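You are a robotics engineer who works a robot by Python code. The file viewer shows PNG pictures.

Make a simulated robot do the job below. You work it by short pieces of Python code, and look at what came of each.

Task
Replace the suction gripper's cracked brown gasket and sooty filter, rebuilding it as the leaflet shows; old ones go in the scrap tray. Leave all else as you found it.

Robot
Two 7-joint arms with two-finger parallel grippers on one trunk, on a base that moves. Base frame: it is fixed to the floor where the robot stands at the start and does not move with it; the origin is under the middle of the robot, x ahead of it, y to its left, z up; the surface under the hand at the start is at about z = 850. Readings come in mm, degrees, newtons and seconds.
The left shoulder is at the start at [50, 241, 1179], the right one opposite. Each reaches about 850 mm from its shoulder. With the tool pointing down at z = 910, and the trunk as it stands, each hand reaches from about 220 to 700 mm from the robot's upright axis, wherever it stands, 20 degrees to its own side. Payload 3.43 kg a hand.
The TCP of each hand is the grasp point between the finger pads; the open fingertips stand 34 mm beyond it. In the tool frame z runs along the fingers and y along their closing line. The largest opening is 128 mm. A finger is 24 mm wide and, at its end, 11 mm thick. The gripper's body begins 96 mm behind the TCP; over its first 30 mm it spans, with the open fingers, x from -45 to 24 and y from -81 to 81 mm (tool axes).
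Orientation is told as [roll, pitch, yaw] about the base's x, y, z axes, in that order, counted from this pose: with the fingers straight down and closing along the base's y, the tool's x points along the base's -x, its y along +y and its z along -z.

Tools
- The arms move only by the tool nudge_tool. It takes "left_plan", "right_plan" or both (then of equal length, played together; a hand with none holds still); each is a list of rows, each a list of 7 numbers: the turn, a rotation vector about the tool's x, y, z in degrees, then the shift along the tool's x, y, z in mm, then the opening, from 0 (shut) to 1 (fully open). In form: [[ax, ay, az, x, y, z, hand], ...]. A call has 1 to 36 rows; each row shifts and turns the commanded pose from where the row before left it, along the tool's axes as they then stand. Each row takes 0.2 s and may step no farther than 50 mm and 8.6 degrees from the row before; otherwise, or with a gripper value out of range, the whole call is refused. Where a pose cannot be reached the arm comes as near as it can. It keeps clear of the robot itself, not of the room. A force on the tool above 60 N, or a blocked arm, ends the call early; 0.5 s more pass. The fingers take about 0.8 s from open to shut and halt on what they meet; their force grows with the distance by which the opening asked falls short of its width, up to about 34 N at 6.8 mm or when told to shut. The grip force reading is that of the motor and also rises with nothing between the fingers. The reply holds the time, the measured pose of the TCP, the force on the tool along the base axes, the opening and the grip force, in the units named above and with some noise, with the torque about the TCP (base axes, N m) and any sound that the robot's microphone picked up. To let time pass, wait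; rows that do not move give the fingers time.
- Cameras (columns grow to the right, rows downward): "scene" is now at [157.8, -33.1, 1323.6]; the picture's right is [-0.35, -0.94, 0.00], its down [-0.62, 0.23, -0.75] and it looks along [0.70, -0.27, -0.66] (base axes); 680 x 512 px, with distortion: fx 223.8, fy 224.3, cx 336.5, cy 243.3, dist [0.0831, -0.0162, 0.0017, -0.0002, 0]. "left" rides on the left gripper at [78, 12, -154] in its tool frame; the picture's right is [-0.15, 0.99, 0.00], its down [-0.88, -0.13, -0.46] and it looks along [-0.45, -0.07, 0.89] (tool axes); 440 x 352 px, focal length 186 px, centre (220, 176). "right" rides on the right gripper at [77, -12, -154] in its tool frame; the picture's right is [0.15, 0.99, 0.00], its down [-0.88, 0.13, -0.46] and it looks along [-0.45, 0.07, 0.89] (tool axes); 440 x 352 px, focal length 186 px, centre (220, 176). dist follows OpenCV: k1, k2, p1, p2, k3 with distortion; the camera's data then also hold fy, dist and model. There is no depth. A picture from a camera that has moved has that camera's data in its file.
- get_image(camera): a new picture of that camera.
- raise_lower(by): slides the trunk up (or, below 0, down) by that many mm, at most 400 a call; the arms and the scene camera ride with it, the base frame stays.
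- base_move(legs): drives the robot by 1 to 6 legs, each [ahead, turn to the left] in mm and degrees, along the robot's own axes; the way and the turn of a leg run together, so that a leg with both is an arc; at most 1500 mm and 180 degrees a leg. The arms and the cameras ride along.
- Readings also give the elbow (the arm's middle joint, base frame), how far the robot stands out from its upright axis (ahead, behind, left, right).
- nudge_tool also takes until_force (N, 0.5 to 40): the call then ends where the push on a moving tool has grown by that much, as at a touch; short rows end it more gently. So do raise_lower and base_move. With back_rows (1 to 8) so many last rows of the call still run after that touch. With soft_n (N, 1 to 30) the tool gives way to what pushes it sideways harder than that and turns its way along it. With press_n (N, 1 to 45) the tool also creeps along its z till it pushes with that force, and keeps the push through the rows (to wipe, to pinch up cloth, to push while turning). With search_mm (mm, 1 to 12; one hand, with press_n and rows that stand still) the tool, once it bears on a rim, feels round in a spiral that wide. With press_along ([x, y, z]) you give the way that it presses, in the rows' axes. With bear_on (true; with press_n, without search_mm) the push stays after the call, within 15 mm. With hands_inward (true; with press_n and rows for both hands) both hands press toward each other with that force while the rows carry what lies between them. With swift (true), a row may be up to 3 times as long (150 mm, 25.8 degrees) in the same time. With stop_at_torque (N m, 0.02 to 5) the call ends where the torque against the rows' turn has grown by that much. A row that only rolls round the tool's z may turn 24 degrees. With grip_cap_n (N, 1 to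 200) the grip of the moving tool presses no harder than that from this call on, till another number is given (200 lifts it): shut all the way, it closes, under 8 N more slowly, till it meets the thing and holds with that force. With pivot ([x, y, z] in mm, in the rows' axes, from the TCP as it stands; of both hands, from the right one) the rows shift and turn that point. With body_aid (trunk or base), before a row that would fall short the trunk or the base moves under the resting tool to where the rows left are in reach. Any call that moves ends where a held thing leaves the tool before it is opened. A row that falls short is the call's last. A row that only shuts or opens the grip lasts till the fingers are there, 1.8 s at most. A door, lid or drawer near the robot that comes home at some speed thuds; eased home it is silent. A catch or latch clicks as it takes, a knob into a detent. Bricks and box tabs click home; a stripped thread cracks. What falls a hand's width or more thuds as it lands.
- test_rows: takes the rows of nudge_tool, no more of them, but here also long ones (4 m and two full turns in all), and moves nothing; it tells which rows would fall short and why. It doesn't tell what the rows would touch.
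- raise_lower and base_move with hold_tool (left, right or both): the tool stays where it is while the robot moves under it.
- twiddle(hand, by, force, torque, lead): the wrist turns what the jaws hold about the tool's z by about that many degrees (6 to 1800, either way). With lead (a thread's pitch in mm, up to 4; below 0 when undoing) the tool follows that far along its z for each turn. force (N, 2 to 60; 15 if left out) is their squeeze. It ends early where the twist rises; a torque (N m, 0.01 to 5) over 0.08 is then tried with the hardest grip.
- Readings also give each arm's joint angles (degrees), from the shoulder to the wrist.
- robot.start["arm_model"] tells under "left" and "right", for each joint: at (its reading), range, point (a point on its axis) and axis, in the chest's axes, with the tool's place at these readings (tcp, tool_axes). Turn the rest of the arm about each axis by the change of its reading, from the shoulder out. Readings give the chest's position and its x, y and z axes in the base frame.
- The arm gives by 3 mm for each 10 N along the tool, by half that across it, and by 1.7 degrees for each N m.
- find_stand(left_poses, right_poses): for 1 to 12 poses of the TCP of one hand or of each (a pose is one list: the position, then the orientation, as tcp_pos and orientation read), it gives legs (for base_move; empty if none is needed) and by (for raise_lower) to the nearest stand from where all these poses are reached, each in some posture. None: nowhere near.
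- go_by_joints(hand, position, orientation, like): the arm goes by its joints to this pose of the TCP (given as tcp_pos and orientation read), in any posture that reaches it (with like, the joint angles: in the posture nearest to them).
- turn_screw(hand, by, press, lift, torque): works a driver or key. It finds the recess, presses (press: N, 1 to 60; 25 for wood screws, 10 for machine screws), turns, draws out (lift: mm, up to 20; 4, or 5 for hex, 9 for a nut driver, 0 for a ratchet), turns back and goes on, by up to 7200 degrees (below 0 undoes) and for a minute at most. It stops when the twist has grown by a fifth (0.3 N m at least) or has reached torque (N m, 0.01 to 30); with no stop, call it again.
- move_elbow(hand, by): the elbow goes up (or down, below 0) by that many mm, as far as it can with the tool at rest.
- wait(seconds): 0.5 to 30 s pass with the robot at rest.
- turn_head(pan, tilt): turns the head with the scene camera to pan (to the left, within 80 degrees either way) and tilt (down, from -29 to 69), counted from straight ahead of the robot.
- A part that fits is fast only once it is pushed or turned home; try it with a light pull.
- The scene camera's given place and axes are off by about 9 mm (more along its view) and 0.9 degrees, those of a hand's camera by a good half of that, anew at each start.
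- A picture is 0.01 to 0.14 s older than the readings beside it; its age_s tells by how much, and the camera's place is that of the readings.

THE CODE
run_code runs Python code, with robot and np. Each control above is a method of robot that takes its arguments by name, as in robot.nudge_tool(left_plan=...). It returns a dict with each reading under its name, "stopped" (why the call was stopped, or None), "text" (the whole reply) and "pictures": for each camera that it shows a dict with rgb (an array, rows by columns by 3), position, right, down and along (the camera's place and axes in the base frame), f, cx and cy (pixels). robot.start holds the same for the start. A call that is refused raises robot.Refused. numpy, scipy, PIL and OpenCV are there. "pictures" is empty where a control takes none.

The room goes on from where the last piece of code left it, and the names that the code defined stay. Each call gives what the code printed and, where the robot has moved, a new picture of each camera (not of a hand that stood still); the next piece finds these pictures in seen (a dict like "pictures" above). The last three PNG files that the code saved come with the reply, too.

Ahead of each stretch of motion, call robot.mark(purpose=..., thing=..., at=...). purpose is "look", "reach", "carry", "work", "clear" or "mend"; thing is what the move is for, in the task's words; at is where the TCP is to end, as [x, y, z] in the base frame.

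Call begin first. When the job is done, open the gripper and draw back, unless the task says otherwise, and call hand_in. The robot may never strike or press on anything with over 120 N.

Request:
begin()

```text
The code runs in /workdir/runs/start0.
clock: 0.0
left_tcp_pos: [439.5, 33.9, 1129.4]
left_orientation: [0.0, -0.1, 0.1]
left_force: [-0.2, -0.5, 0.2]
left_wrist_torque: [-0.03, -0.02, -0.01]
left_finger_gap: 128.0
left_gripper_force: 0.1
left_joint angles: [127.7, 13.9, -106.6, 84.4, -53.2, 88.4, -115.5]
left_elbow: [294.0, 298.2, 1361.9]
right_tcp_pos: [366.0, -351.6, 1059.0]
right_orientation: [-0.1, 0.0, -0.2]
right_force: [0.6, 0.6, 0.5]
right_wrist_torque: [-0.02, 0.02, 0.02]
right_finger_gap: 127.8
right_gripper_force: 0.0
right_joint angles: [-16.5, 118.4, 24.9, 116.5, -62.9, 83.3, -144.8]
right_elbow: [110.4, -510.4, 1320.9]
trunk travel left (down, up): [-350.0, 51.0]
robot x, y, heading: [2.3, -2.1, 0.0]
stands out: [484.0, 280.0, 363.0, 584.0]
chest position: [0.0, 0.5, 1179.1]
chest axes: [[1.0, 0.0, 0.0], [0.0, 1.0, 0.0], [0.0, 0.0, 1.0]]
head pan, tilt: [-20.6, 41.1]
at 0 s; pictures: scene, right, left
```

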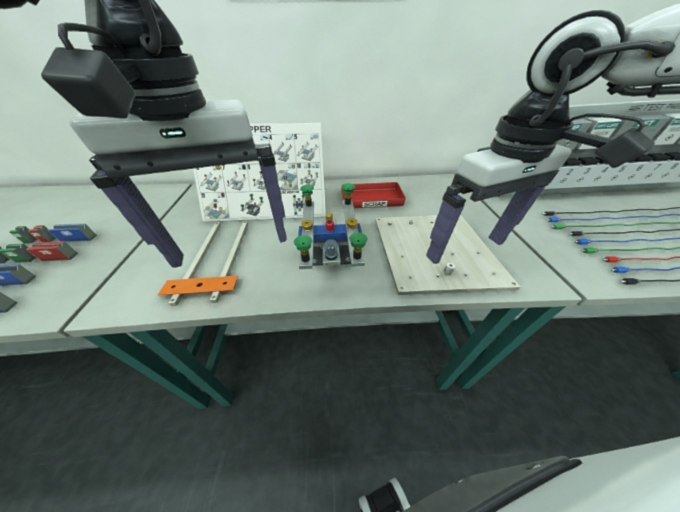

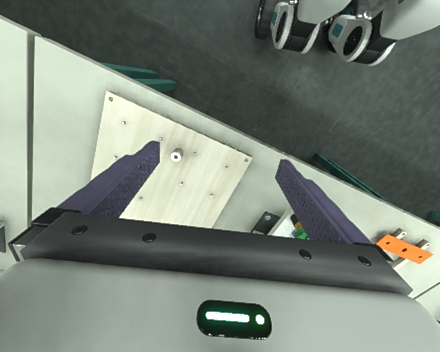

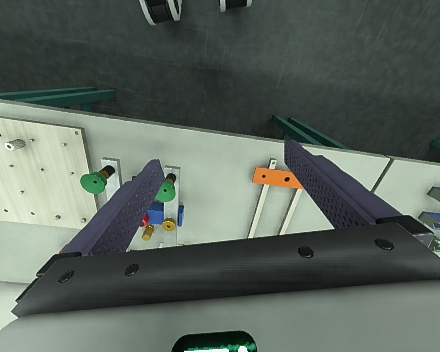

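```python
import numpy as np, cv2
from PIL import Image
print(robot.start.keys())
pics=robot.start['pictures']
for k,v in pics.items():
    print(k,{a:(b if a!='rgb' else b.shape) for a,b in v.items()})
def crop(p,box,s,name):
    im=Image.fromarray(p['rgb'] if isinstance(p,dict) else p).crop(box)
    im=im.resize((int(im.width*s),int(im.height*s)),Image.BICUBIC); im.save(name)
crop(pics['scene'],(180,110,340,230),7,'a.png')
crop(pics['scene'],(280,170,420,280),8,'b.png')
crop(pics['scene'],(140,100,540,320),3,'c.png')
print(robot.start['arm_model'])
```

```text
dict_keys(['stopped', 'text', 'clock', 'left_tcp_pos', 'left_orientation', 'left_force', 'left_wrist_torque', 'left_finger_gap', 'left_gripper_force', 'left_joint angles', 'left_elbow', 'right_tcp_pos', 'right_orientation', 'right_force', 'right_wrist_torque', 'right_finger_gap', 'right_gripper_force', 'right_joint angles', 'right_elbow', 'trunk travel left (down, up)', 'robot x, y, heading', 'stands out', 'chest position', 'chest axes', 'head pan, tilt', 'pictures', 'arm_model'])
scene {'position': array([ 157.8,  -33.1, 1323.6]), 'right': array([-0.3521, -0.936 ,  0.    ]), 'down': array([-0.6157,  0.2316, -0.7532]), 'along': array([ 0.7049, -0.2652, -0.6578]), 'f': 223.8, 'cx': 336.5, 'cy': 243.3, 'fy': 224.3, 'dist': array([ 0.0831, -0.0162,  0.0017, -0.0002,  0.    ]), 'model': 'radial', 'age_s': 0.11, 'rgb': (512, 680, 3)}
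right {'position': array([ 289. , -362.4, 1214.1]), 'right': array([-1.452e-01,  9.894e-01,  1.000e-04]), 'down': array([0.8807, 0.1291, 0.4556]), 'along': array([ 0.4509,  0.0663, -0.8902]), 'f': 186.2, 'cx': 220.0, 'cy': 176.0, 'age_s': 0.112, 'rgb': (352, 440, 3)}
left {'position': array([ 359.9,   43.9, 1285. ]), 'right': array([ 1.453e-01,  9.894e-01, -7.000e-04]), 'down': array([ 0.8794, -0.1288,  0.4585]), 'along': array([ 0.4535, -0.0672, -0.8887]), 'f': 186.2, 'cx': 220.0, 'cy': 176.0, 'age_s': 0.127, 'rgb': (352, 440, 3)}
{'left': {'at': [127.75, 13.88, -106.65, 84.36, -53.22, 88.38, -115.47], 'range': [[-66.0, 170.0], [-23.0, 147.0], [-147.0, 147.0], [2.0, 144.0], [-164.0, 164.0], [-115.0, 115.0], [-172.0, 172.0]], 'point': [[50.0, 176.8, 0.0], [50.0, 241.2, 0.0], [121.4, 263.5, 55.3], [295.1, 296.9, 182.5], [351.1, 216.9, 191.9], [439.0, 32.9, 186.4], [439.1, 32.9, 131.4]], 'axis': [[0.0, -1.0, 0.0], [-0.6122, 0.0, 0.7907], [-0.7676, -0.2399, -0.5943], [0.5322, 0.2781, -0.7997], [-0.4309, 0.902, 0.027], [0.9024, 0.431, 0.0016], [-0.002, 0.0005, 1.0]], 'slides': [False, False, False, False, False, False, False], 'tcp': [439.4, 32.8, -49.6], 'tool_axes': [[-1.0, -0.001, -0.002], [-0.001, 1.0, -0.0005], [0.002, -0.0005, -1.0]]}, 'right': {'at': [-16.49, 118.42, 24.88, 116.47, -62.95, 83.33, -144.81], 'range': [[-66.0, 170.0], [-23.0, 147.0], [-147.0, 147.0], [2.0, 144.0], [-164.0, 164.0], [-115.0, 115.0], [-172.0, 172.0]], 'point': [[50.0, -176.7, 0.0], [50.0, -241.1, 0.0], [62.6, -322.9, 42.4], [111.4, -509.8, 143.4], [200.5, -468.9, 141.3], [366.2, -352.4, 117.6], [366.2, -352.4, 62.6]], 'axis': [[0.0, -1.0, 0.0], [-0.9589, 0.0, 0.2838], [0.1351, -0.8795, 0.4564], [-0.177, 0.4317, 0.8845], [0.8125, 0.5713, -0.1163], [-0.5752, 0.818, -0.0002], [0.0, -0.0003, -1.0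]], 'slides': [False, False, False, False, False, False, False], 'tcp': [366.2, -352.4, -118.4], 'tool_axes': [[-1.0, 0.0014, 0.0], [0.0014, 1.0, -0.0003], [0.0, -0.0003, -1.0]]}}
at 0 s; pictures: a.png, b.png, c.png
```

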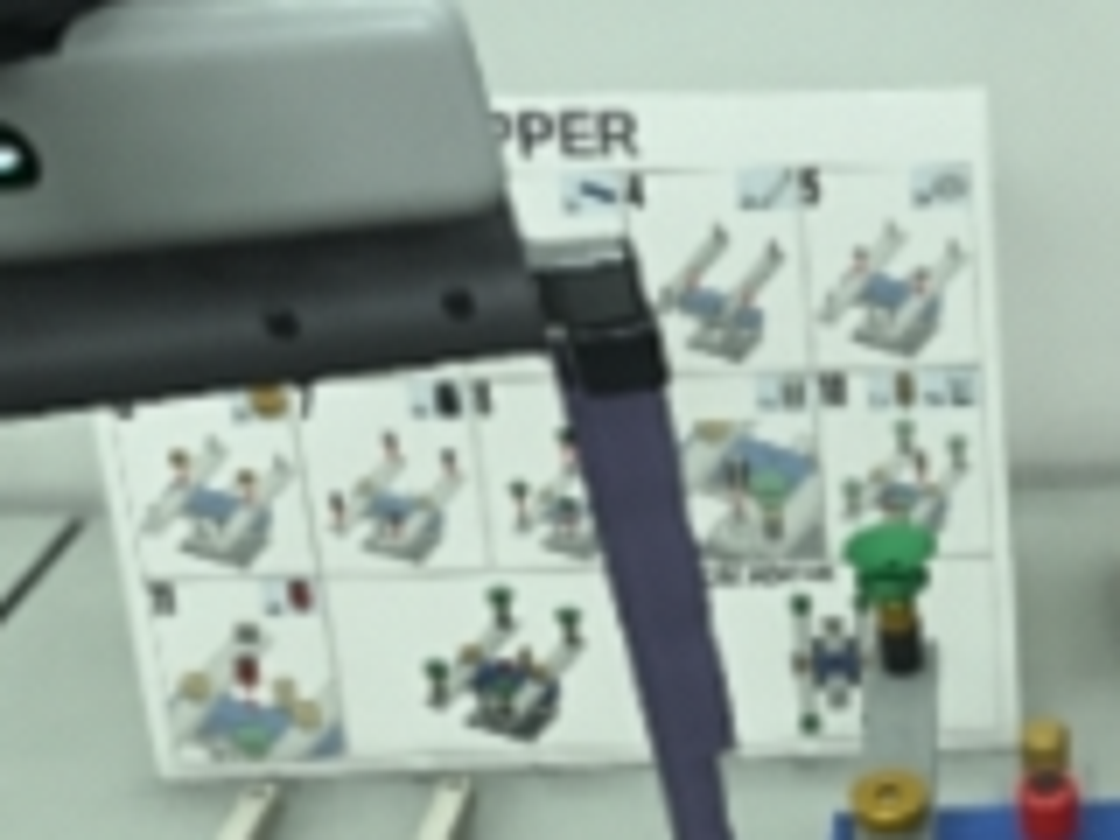

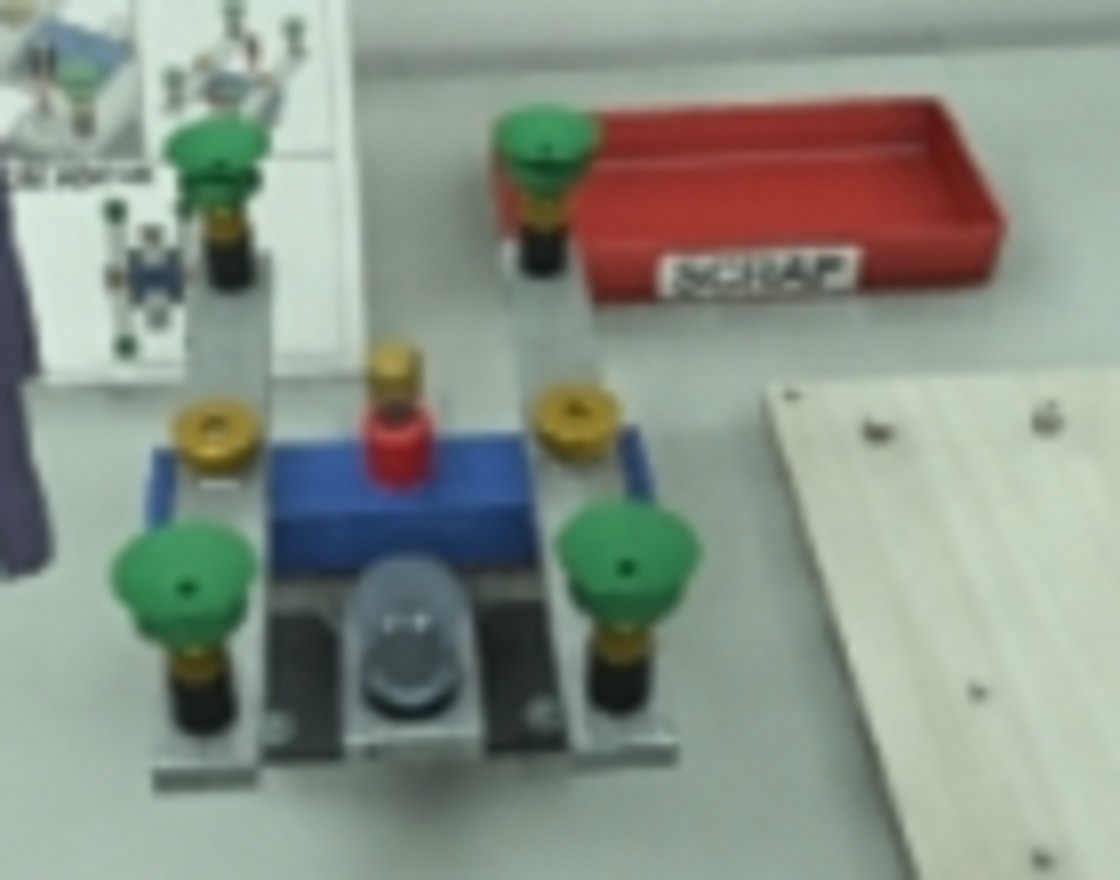

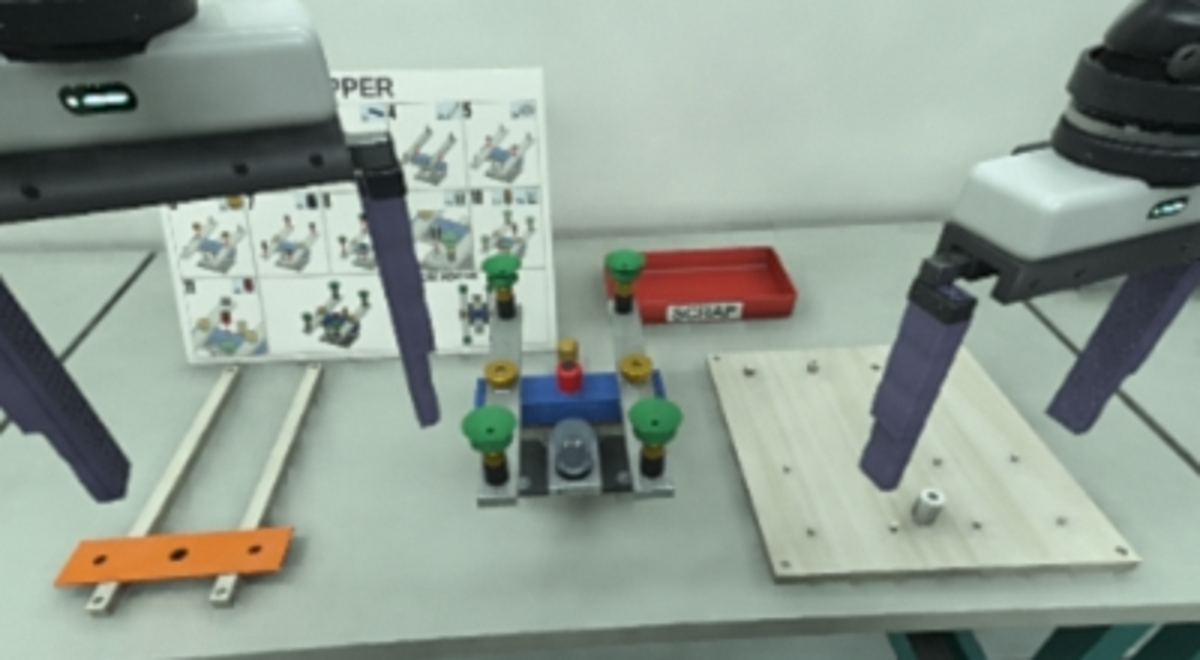

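```python
from scipy.spatial.transform import Rotation as Rot
np.set_printoptions(precision=1,suppress=True,linewidth=160)
def ray(p,u,v):
    fx=p['f']; fy=p.get('fy',fx)
    if 'dist' in p:
        K=np.array([[fx,0,p['cx']],[0,fy,p['cy']],[0,0,1.]])
        x,y=cv2.undistortPointsIter(np.array([[[u,v]]],float),K,np.array(p['dist'],float),None,None,(3,50,1e-9))[0,0]
    else:
        x=(u-p['cx'])/fx; y=(v-p['cy'])/fy
    d=np.array(p['along'])+x*np.array(p['right'])+y*np.array(p['down'])
    return np.array(p['position'],float),d/np.linalg.norm(d)
def onz(p,u,v,z):
    o,d=ray(p,u,v); return o+d*(z-o[2])/d[2]
def proj(p,X):
    X=np.array(X,float)-p['position']
    c=np.array([X@p['right'],X@p['down'],X@p['along']])
    x,y=c[0]/c[2],c[1]/c[2]
    if 'dist' in p:
        k1,k2,p1,p2,k3=p['dist']; r2=x*x+y*y; q=1+k1*r2+k2*r2*r2+k3*r2**3
        x,y=x*q+2*p1*x*y+p2*(r2+2*x*x), y*q+p1*(r2+2*y*y)+2*p2*x*y
    return np.array([p['cx']+p['f']*x,p['cy']+p.get('fy',p['f'])*y])
def tri(obs):
    A=np.zeros((3,3));b=np.zeros(3)
    for p,u,v in obs:
        o,d=ray(p,u,v); M=np.eye(3)-np.outer(d,d); A+=M;b+=M@o
    X=np.linalg.solve(A,b)
    return X,[np.round(proj(p,X)-np.array([u,v]),1).tolist() for p,u,v in obs]
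S=pics['scene'];L=pics['left'];Rr=pics['right']
for n,(u,v) in dict(tableFL=(66,331),tableFR=(583,300),tableBL=(192,184),leafBL=(203,221),leafBR=(325,217),boardBL=(376,218),boardFL=(399,293),boardFR=(519,288),trayFL=(354,208),trayFR=(405,205),gasketL=(159,295),gasketR=(235,290)).items():
    print(n,onz(S,u,v,850))
print('cupFR',tri([(S,358.5,238.5),(L,93,182)]))
print('filter',tri([(S,450.5,265.5),(L,9,146),(Rr,175,157)]))
print('gasket hole',tri([(S,199.6,284.5),(L,287,179),(Rr,404.5,250)]))
print('boardFL',tri([(S,399,292),(L,82,128),(Rr,253,157)]))
crop(L,(0,110,320,270),4,'a.png')
crop(Rr,(80,80,440,280),3.5,'b.png')
```

```text
tableFL [605.3 406.1 850. ]
tableFR [ 271.  -698.8  850. ]
tableBL [1261.4  231.8  850. ]
leafBL [943.4 174.3 850. ]
leafBR [ 819.  -236.2  850. ]
boardBL [ 746.4 -409.9  850. ]
boardFL [ 429.9 -305.4  850. ]
boardFR [ 343.7 -595.5  850. ]
trayFL [ 837.4 -362.   850. ]
trayFR [ 785.2 -558.7  850. ]
gasketL [639.3 251.7 850. ]
gasketR [587.5  82.6 850. ]
cupFR (array([ 486.4, -203.3, 1007.3]), [[-1.9, 3.2], [-4.2, 3.2]])
filter (array([ 418.8, -423.9,  909.4]), [[-2.4, 2.7], [-4.7, 1.4], [-0.6, 0.4]])
gasket hole (array([604.8, 164.5, 876.8]), [[-5.2, 3.5], [-5.0, 2.1], [0.8, 1.0]])
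boardFL (array([ 411. , -280.3,  876. ]), [[-2.8, 3.5], [-4.7, 2.0], [-0.3, 0.5]])
at 0 s; pictures: a.png, b.png
```

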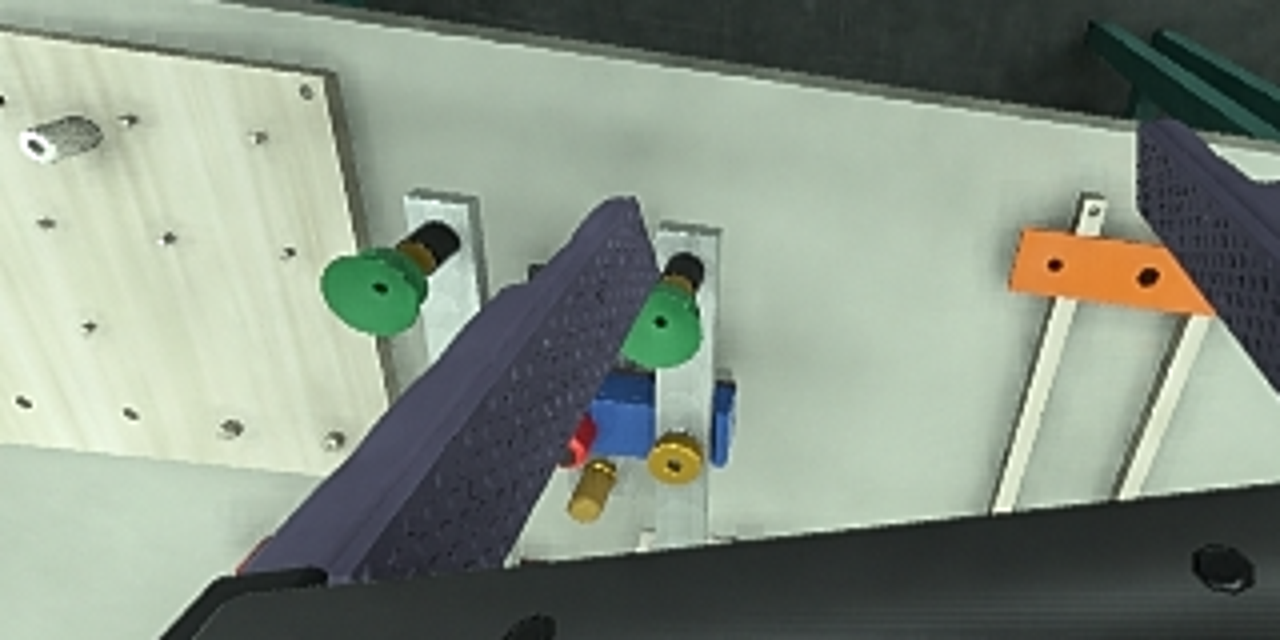

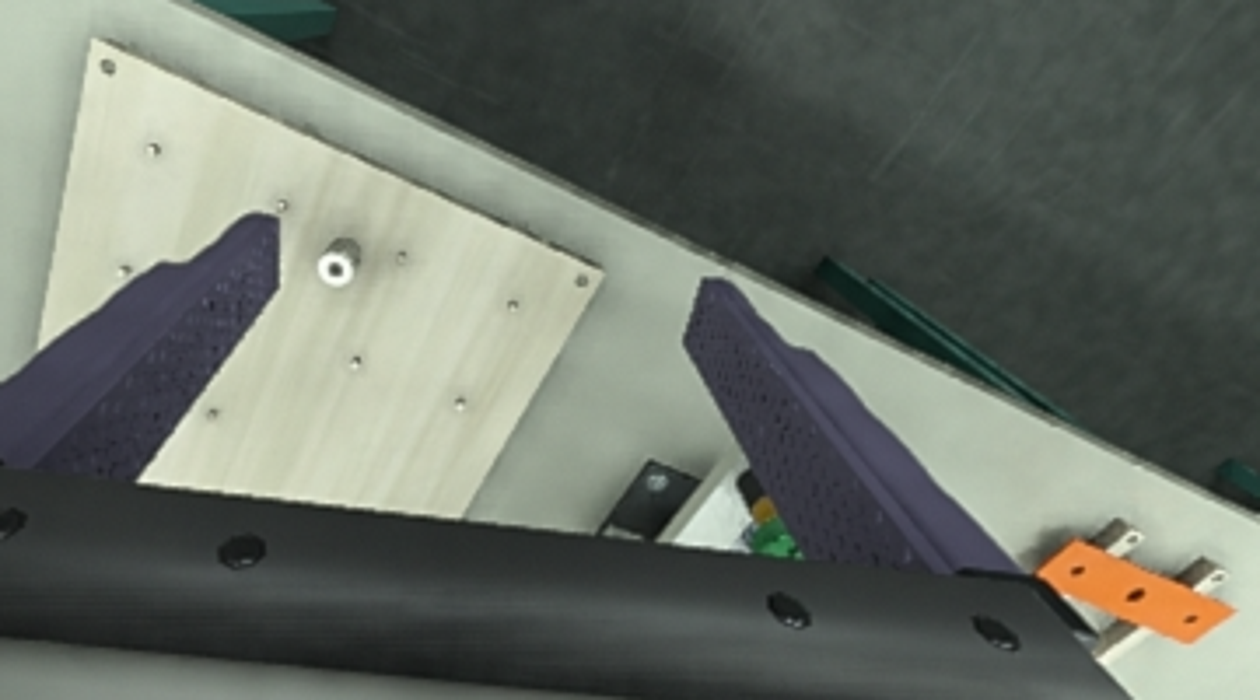

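```python
r=robot.get_image(camera='scene'); print(r.keys()); print(r['text'])
th=np.radians(-16.8); U=np.array([np.cos(th),np.sin(th),0]); V=np.array([-np.sin(th),np.cos(th),0]); Z=np.array([0,0,1.])
def uv(X): return np.array([X@U,X@V,X[2]])
def W(u,v,z): return u*U+v*V+z*Z
for n,(p,u,v,z) in dict(footL1=(S,205,408,0),footL2=(S,228,405,0),footR1=(S,442,390,0),footR2=(S,465,388,0),wheel1=(Rr,295,50,50),wheel2=(Rr,365,65,50),wheelL=(L,160,22,50),leafTR=(S,321,123,1130),nutL=(S,307,224,960),nutR=(S,352,222,960),trayBR=(S,397,182,880),trayFR=(S,405,198,880),trayFL=(S,354,200,880)).items():
    print(n,uv(onz(p,u,v,z)))
crop(S,(0,280,680,512),2,'a.png')
for pos in ([*W(940,-200,930)],):
    print(robot.find_stand(right_poses=[[*pos,0,-25,-17],[*W(600,-50,950),0,0,-17],[*W(530,-320,900),0,0,-17]],left_poses=[[*W(600,60,950),0,0,-17],[*W(530,330,890),0,0,73],[*W(700,330,890),0,0,-17]])['text'])
```

```text
dict_keys(['stopped', 'text', 'taken', 'pictures'])
taken
footL1 [535.1 613.3   0. ]
footL2 [536.2 509.9   0. ]
footR1 [ 526.1 -540.8    0. ]
footR2 [ 530.4 -658.6    0. ]
wheel1 [86.2 30.4 50. ]
wheel2 [-18.2 411.3  50. ]
wheelL [ 111.5 -204.9   50. ]
leafTR [ 975.9    9.9 1130. ]
nutL [661.3  61.4 960. ]
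nutR [662.4 -62.6 960. ]
trayBR [1051.2 -307.5  880. ]
trayFR [ 915.5 -302.2  880. ]
trayFL [ 915.6 -104.1  880. ]
legs: [[225.0, 0.0]]
by: 0.0
at 0 s; pictures: scene, a.png
```

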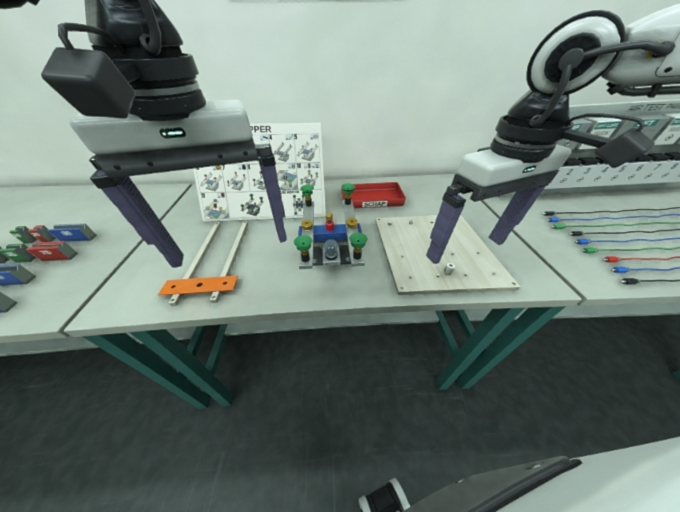

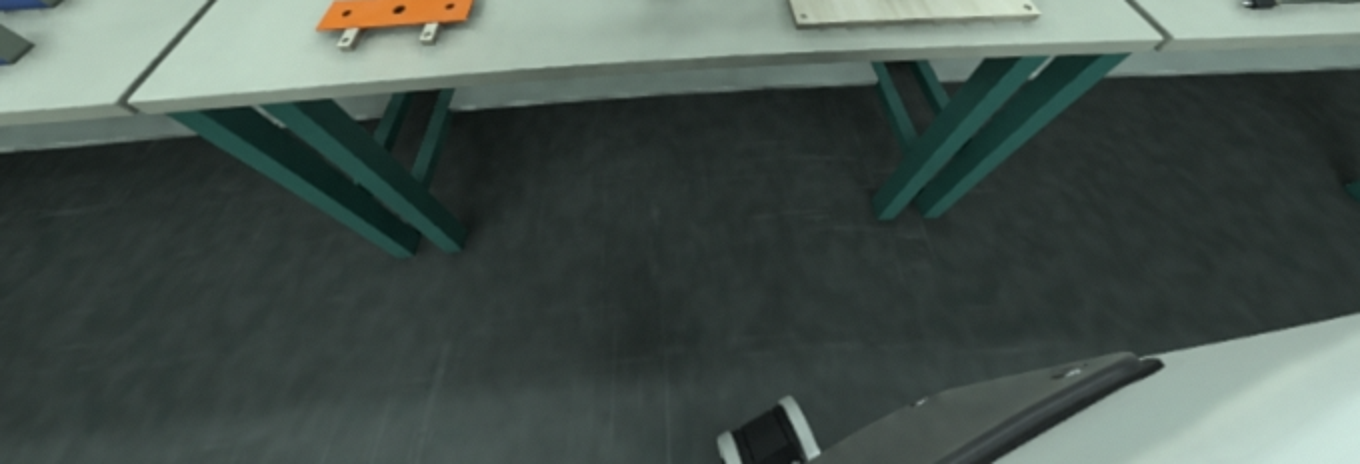

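```python
robot.mark(purpose="reach",thing="suction gripper",at=[632,-155,1129])
r=robot.base_move(legs=[[30,-16.8],[180,0]])
print(r['text']); print(r['pictures'].keys())
```

```text
clock: 2.8
left_tcp_pos: [635.1, -154.7, 1128.6]
left_orientation: [0.0, 0.0, -16.9]
left_force: [-1.5, -0.8, -0.2]
left_wrist_torque: [-0.01, -0.02, 0.02]
left_finger_gap: 128.0
left_gripper_force: 0.0
left_joint angles: [127.7, 13.9, -106.6, 84.4, -53.3, 88.4, -115.4]
left_elbow: [571.8, 142.1, 1361.3]
right_tcp_pos: [453.5, -502.1, 1061.4]
right_orientation: [0.0, 0.0, -16.9]
right_force: [-1.0, -0.2, 0.8]
right_wrist_torque: [0.02, 0.0, 0.01]
right_finger_gap: 127.8
right_gripper_force: 0.0
right_joint angles: [-16.5, 118.4, 24.9, 116.4, -62.9, 83.4, -144.9]
right_elbow: [163.4, -579.2, 1321.0]
trunk travel left (down, up): [-350.0, 51.0]
robot x, y, heading: [200.3, -59.0, -17.1]
stands out: [485.0, 280.0, 363.0, 584.0]
chest position: [204.9, -57.3, 1179.2]
chest axes: [[0.9568, -0.2907, -0.0003], [0.2907, 0.9568, 0.0], [0.0003, -0.0001, 1.0]]
head pan, tilt: [-20.6, 41.1]
dict_keys([])
at 3 s; pictures: scene, right, left
```

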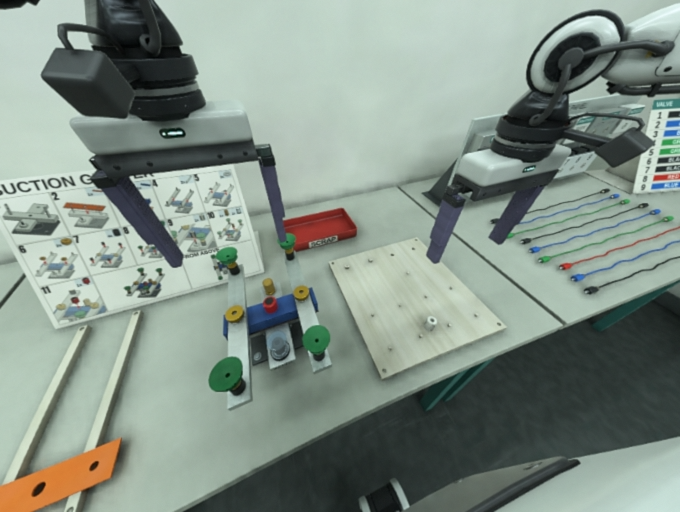

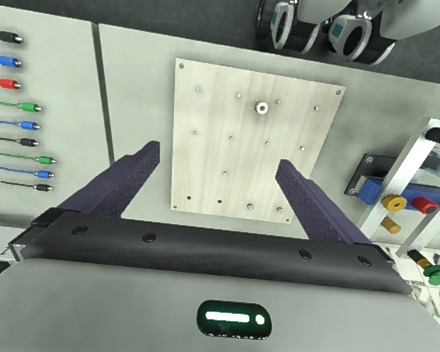

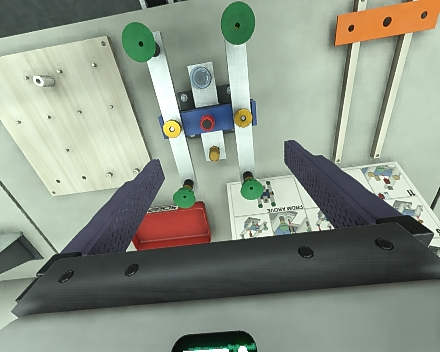

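```python
P={}
P['S0'],P['L0'],P['R0']=S,L,Rr
def snap(cam,n=6):
    ps=[robot.get_image(camera=cam)['pictures'][cam] for i in range(n)]
    q=dict(ps[-1]); q['rgbf']=np.mean([p['rgb'].astype(float) for p in ps],0); q['rgb']=q['rgbf'].round().astype(np.uint8)
    for k in ('position','right','down','along'): q[k]=np.mean([p[k] for p in ps],0)
    q['cam']=cam
    q['all']=ps
    return q
P['S1']=snap('scene');P['L1']=snap('left');P['R1']=snap('right')
for k in ('S0','L0','R0'): P[k]['cam']={'S':'scene','L':'left','R':'right'}[k[0]]
print([p['position'] for p in P['L1']['all']])
def crop(p,box,s,name,grid=False):
    a=p['rgb'] if isinstance(p,dict) else p
    im=Image.fromarray(a).crop(box)
    im=im.resize((int(im.width*s),int(im.height*s)),Image.LANCZOS)
    if grid:
        from PIL import ImageDraw
        d=ImageDraw.Draw(im)
        for x in range((box[0]//10+1)*10,box[2],10):
            X=(x-box[0]+0.5)*s; d.line([X,0,X,8],fill=(255,0,255)); 
            if x%20==0: d.text((X+2,8),str(x),fill=(255,0,255))
        for y in range((box[1]//10+1)*10,box[3],10):
            Y=(y-box[1]+0.5)*s; d.line([0,Y,8,Y],fill=(255,0,255)); 
            if y%20==0: d.text((10,Y-5),str(y),fill=(255,0,255))
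    im.save(name)
crop(P['S1'],(0,160,280,340),5,'a.png')
crop(P['S1'],(200,220,350,420),6,'b.png')
crop(P['L1'],(110,0,290,220),6,'c.png')
```

```text
[array([ 561.4, -120.3, 1284. ]), array([ 561.4, -120.3, 1284. ]), array([ 561.4, -120.3, 1284. ]), array([ 561.4, -120.3, 1284. ]), array([ 561.4, -120.3, 1284. ]), array([ 561.4, -120.3, 1284. ])]
at 3 s; pictures: a.png, b.png, c.png
```

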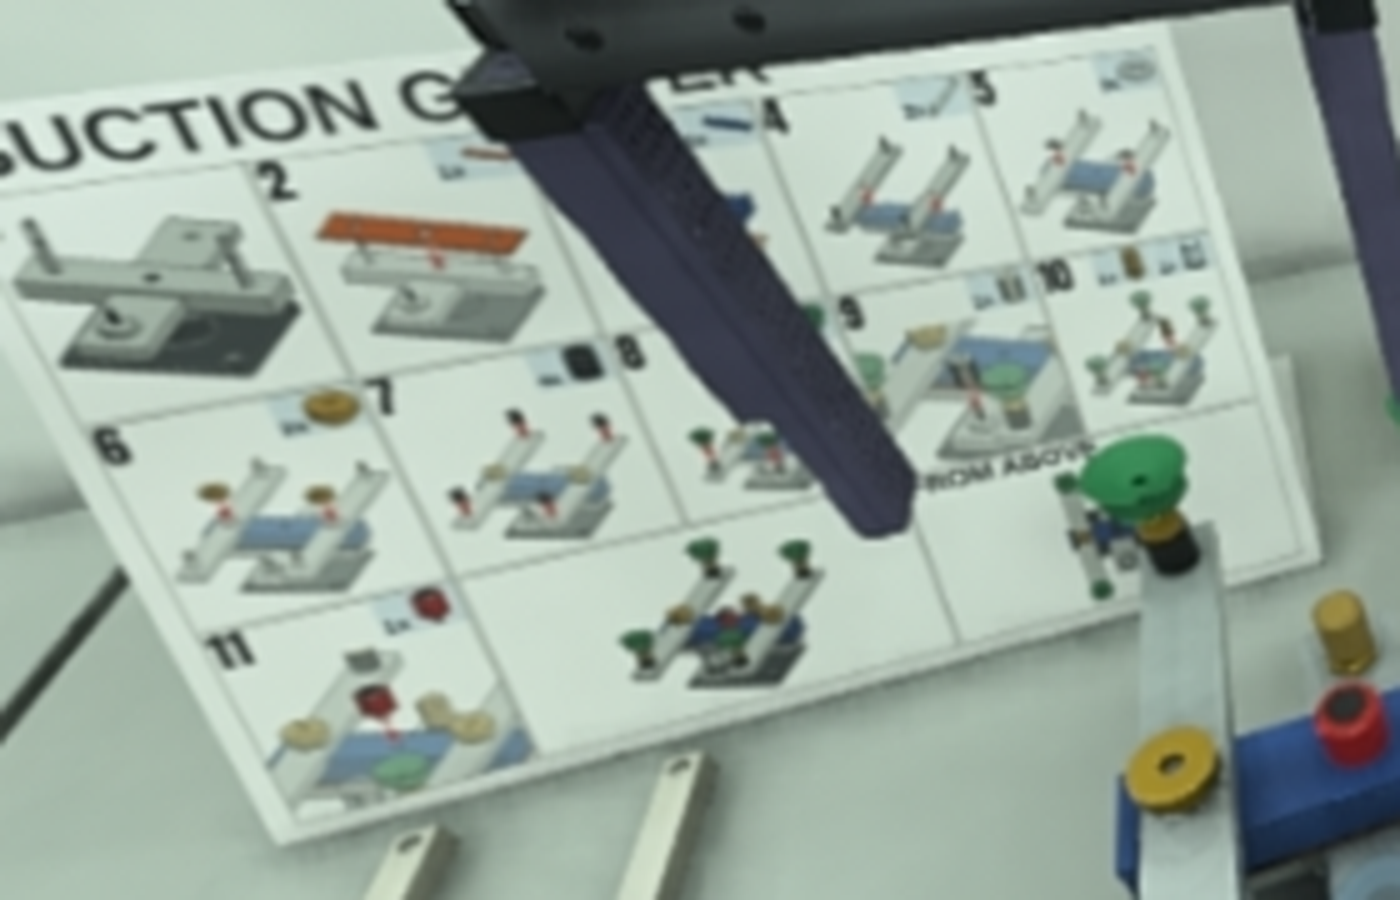

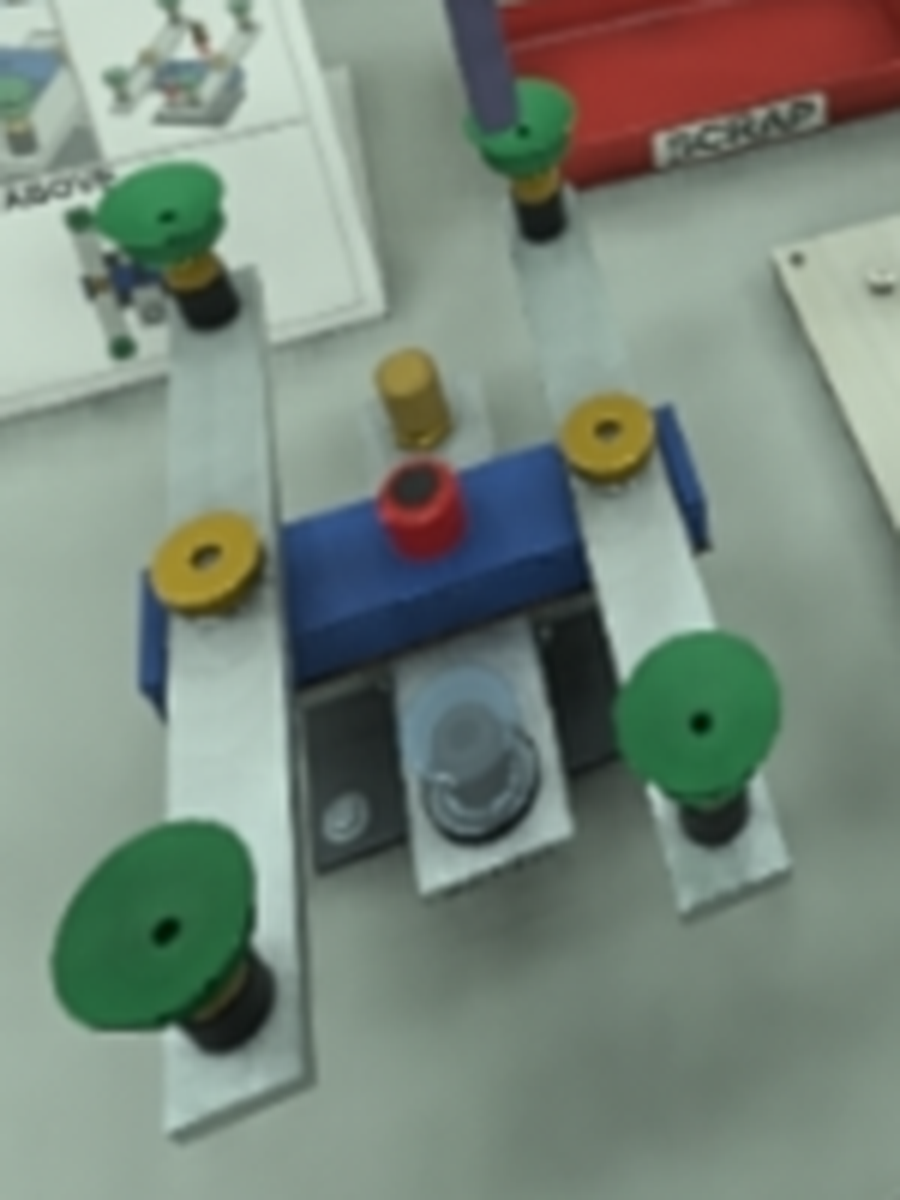

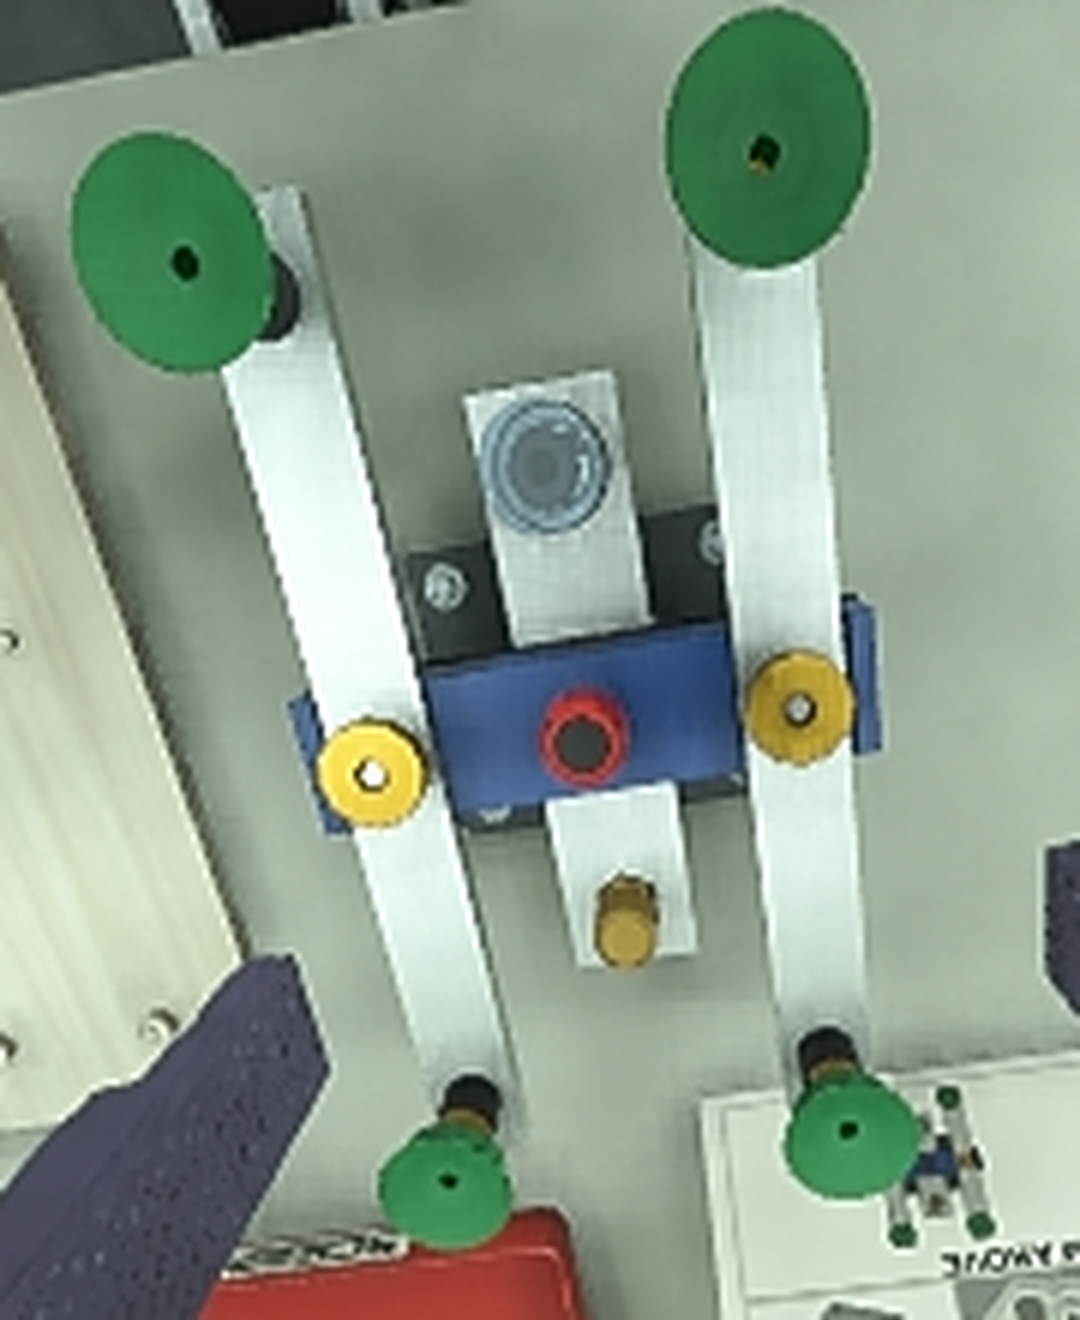

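```python
R0=np.diag([-1.,1,-1])
def Rof(rpy): return Rot.from_euler('xyz',rpy,degrees=True).as_matrix()@R0
def rpyof(R): return Rot.from_matrix(R@R0).as_euler('xyz',degrees=True)
TH=-16.8
def Rt(yaw=0,pitch=0,roll=0): return Rof([roll,pitch,yaw+TH])
ST={'last':r}
GRIP={'left':1.0,'right':1.0}
def pose(h,r=None):
    r=r or ST['last']
    return np.array(r[h+'_tcp_pos'],float),Rof(r[h+'_orientation'])
def show(r,hs=('left','right')):
    print('t',r['clock'],'stopped:',r['stopped'])
    for h in hs:
        o=np.array(r[h+'_orientation'],float); o[2]-=TH
        print(' ',h,'uvz',uv(np.array(r[h+'_tcp_pos'])),'rpy',o,'F',np.array(r[h+'_force']),'T',r[h+'_wrist_torque'],'gap',r[h+'_finger_gap'],'gf',r[h+'_gripper_force'],'q',np.round(r[h+'_joint angles']).astype(int).tolist())
    for l in r['text'].split('\n'):
        if not l.startswith(('left_','right_','clock','trunk','robot x','stands','chest','head')): print('  |',l)
def rows_for(p,R,g,wps,step=40.,astep=7.5):
    # wps: list of (pos,R,grip[,step])
    rows=[]
    for w in wps:
        p1,R1,g1=w[:3]; st=w[3] if len(w)>3 else step
        p1=p if p1 is None else np.array(p1,float); R1=R if R1 is None else R1; g1=g if g1 is None else g1
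        rv=Rot.from_matrix(R.T@R1).as_rotvec(degrees=True)
        pure=np.hypot(rv[0],rv[1])<1e-6
        n=int(max(1,np.ceil(np.linalg.norm(p1-p)/st),np.ceil(np.linalg.norm(rv)/astep)))
        dp=(p1-p)/n; dR=Rot.from_rotvec(rv/n,degrees=True).as_matrix()
        for i in range(n):
            rows.append([*(rv/n),*(R.T@dp),float(np.clip(g+(g1-g)*(i+1)/n,0,1))]); R=R@dR
        p,R,g=p1,R1,g1
    return [[float(x) for x in row] for row in rows],g
def move(left=None,right=None,test=False,step=40.,astep=7.5,quiet=False,**kw):
    plans={};gs={}
    for h,w in (('left',left),('right',right)):
        if w is not None:
            p,R=pose(h); plans[h],gs[h]=rows_for(p,R,GRIP[h],w,step,astep)
    n=max(len(v) for v in plans.values())
    for h in plans: plans[h]+= [[0.]*6+[gs[h]]]*(n-len(plans[h]))
    args={h+'_plan':v for h,v in plans.items()}
    if test:
        t=robot.test_rows(**args); print(n,'rows;',t['text']); return t
    r=robot.nudge_tool(**args,**kw); ST['last']=r; GRIP.update(gs)
    if not quiet: show(r,list(plans))
    return r
wp=[(W(690,150,1120),Rt(0,-30),1),(W(785,214,1053),Rt(0,-61),1)]
move(left=wp,test=True)
print(tri([(P['S0'],321,123),(P['S1'],233.5,165)]), uv(tri([(P['S0'],321,123),(P['S1'],233.5,165)])[0]))
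print(uv(tri([(P['S0'],203,221),(P['S1'],56,328.5)])[0]))
print(uv(tri([(P['S0'],325,218),(P['S1'],264,272.5),(P['L1'],226.5,183)])[0]))
```

```text
10 rows; every row is in reach
(array([ 753.2, -221.8, 1172.1]), [[2.3, 1.4], [-4.2, -1.5]]) [ 785.2    5.3 1172.1]
[814.4 413.6 873. ]
[805.4  16.2 876.7]
at 3 s; pictures: scene
```

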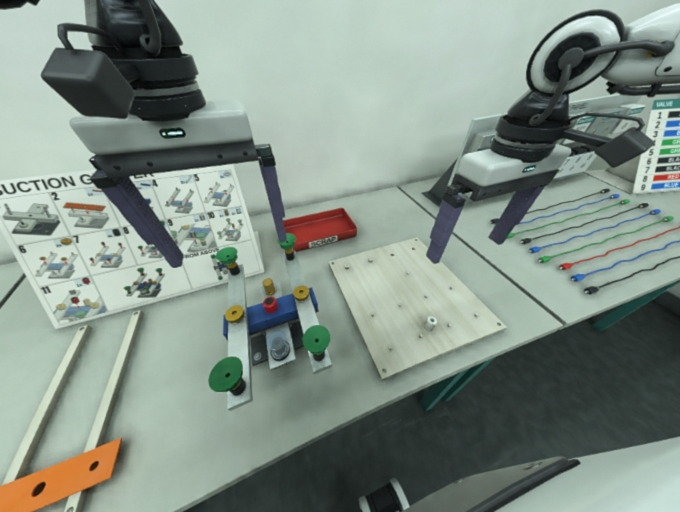

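```python
crop(P['S1'],(310,220,520,390),6,'a.png',True)
crop(P['L1'],(0,20,160,210),7,'b.png',True)
crop(P['R1'],(160,45,360,235),6,'c.png',True)
```

```text
at 3 s; pictures: a.png, b.png, c.png
```

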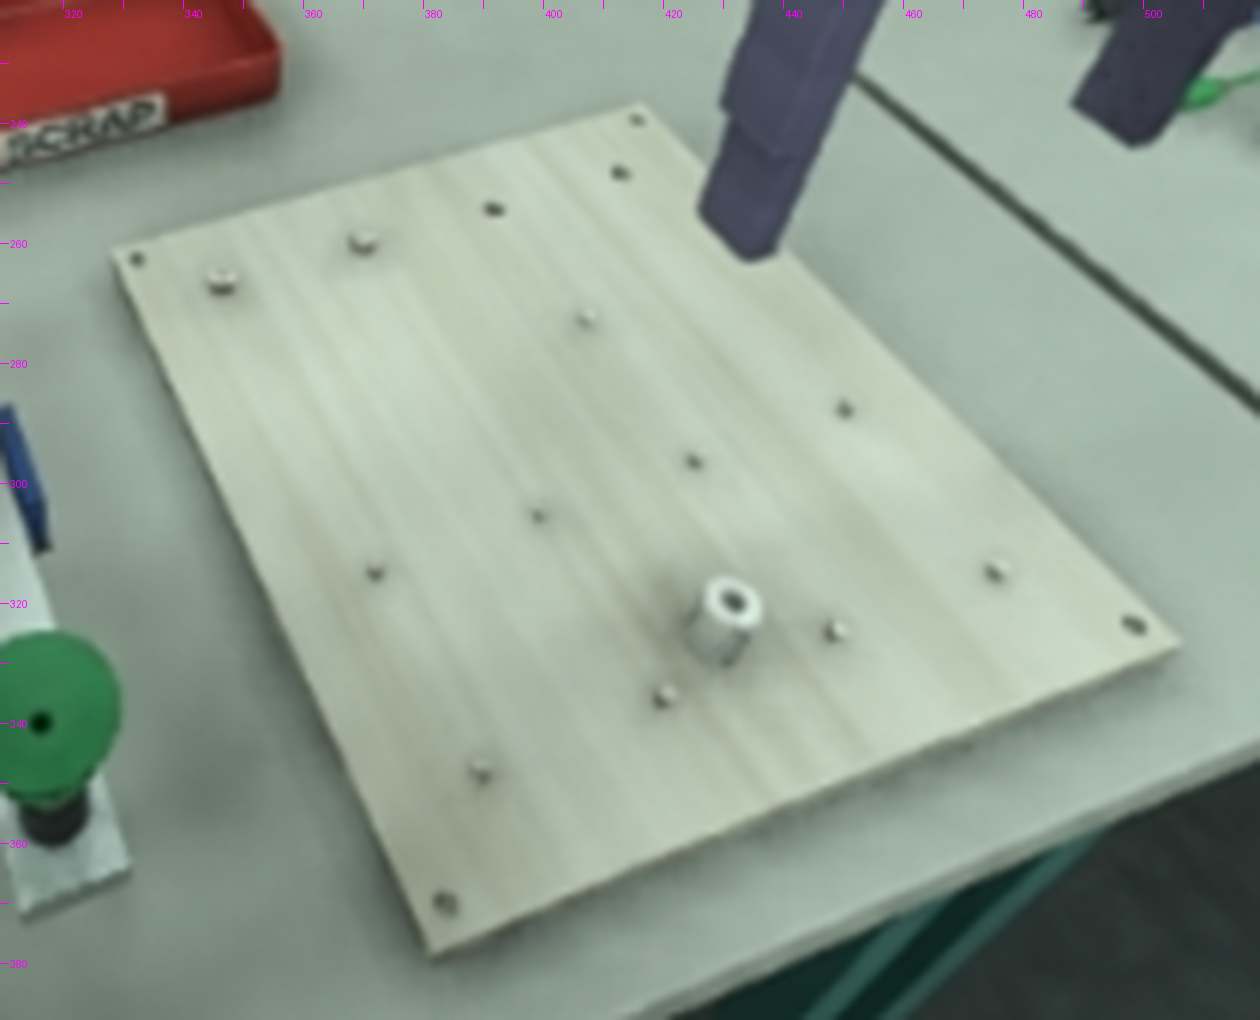

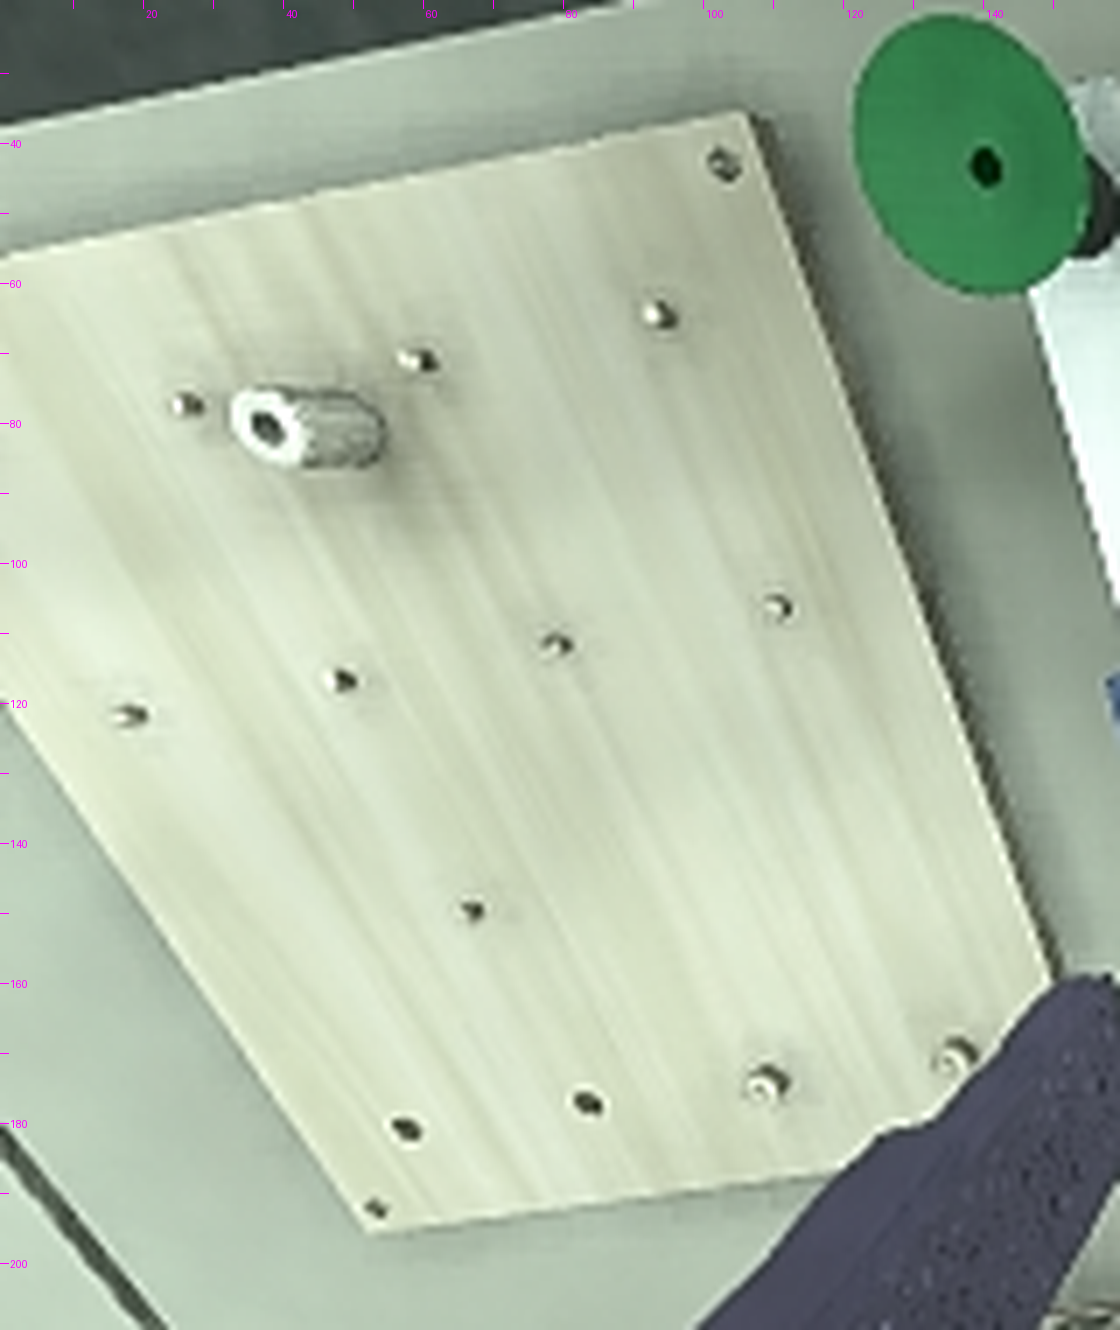

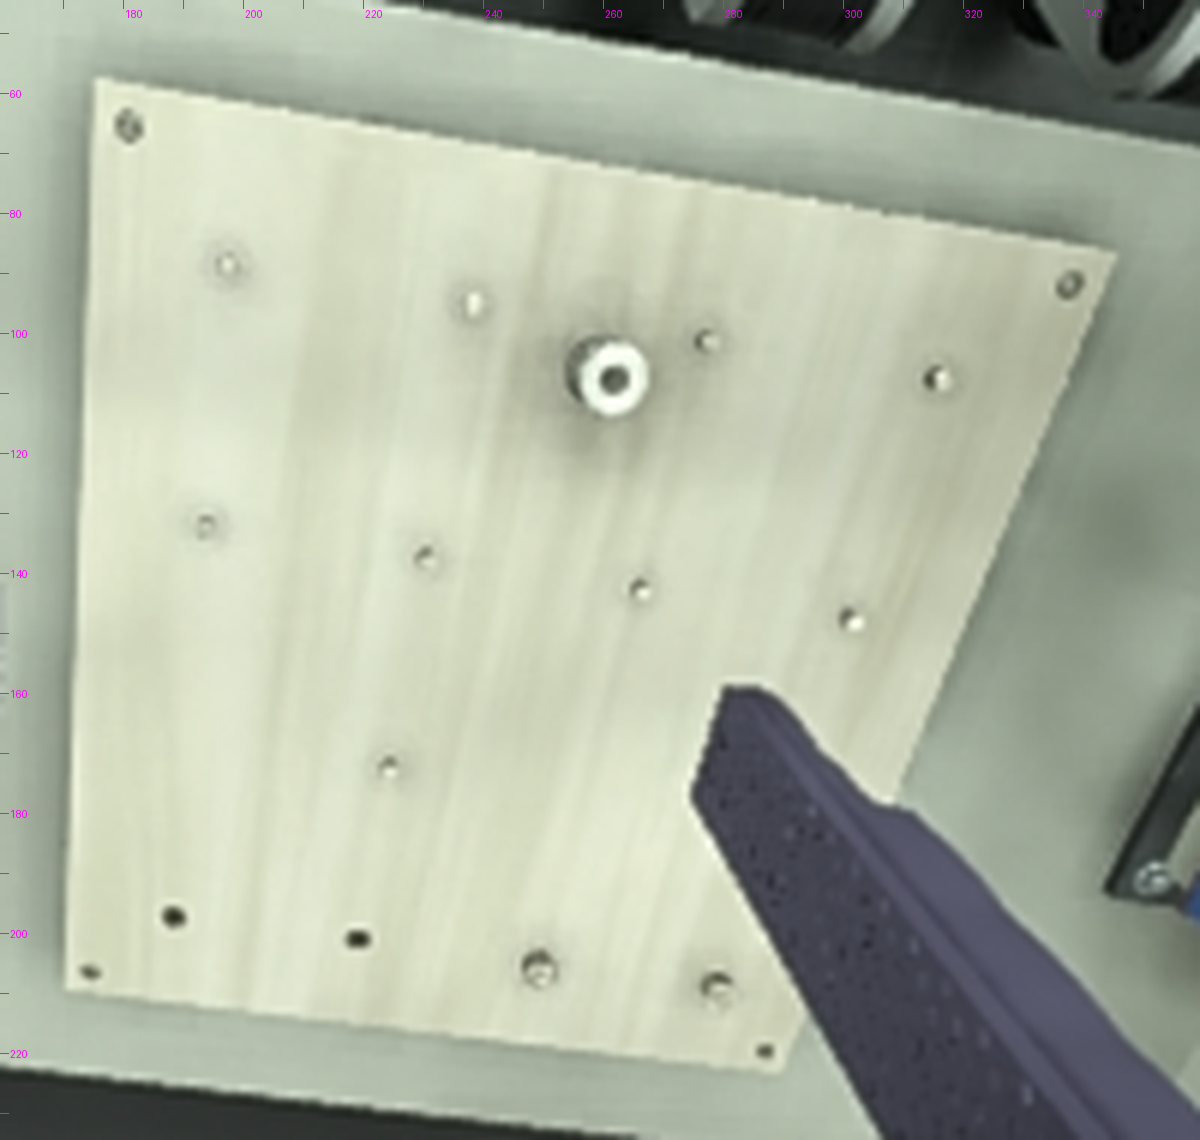

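```python
crop(P['R1'],(330,100,440,300),6,'a.png',True)
crop(P['L1'],(310,0,440,200),6,'b.png',True)
crop(P['S1'],(0,300,170,512),6,'c.png',True)
```

```text
at 3 s; pictures: a.png, b.png, c.png
```

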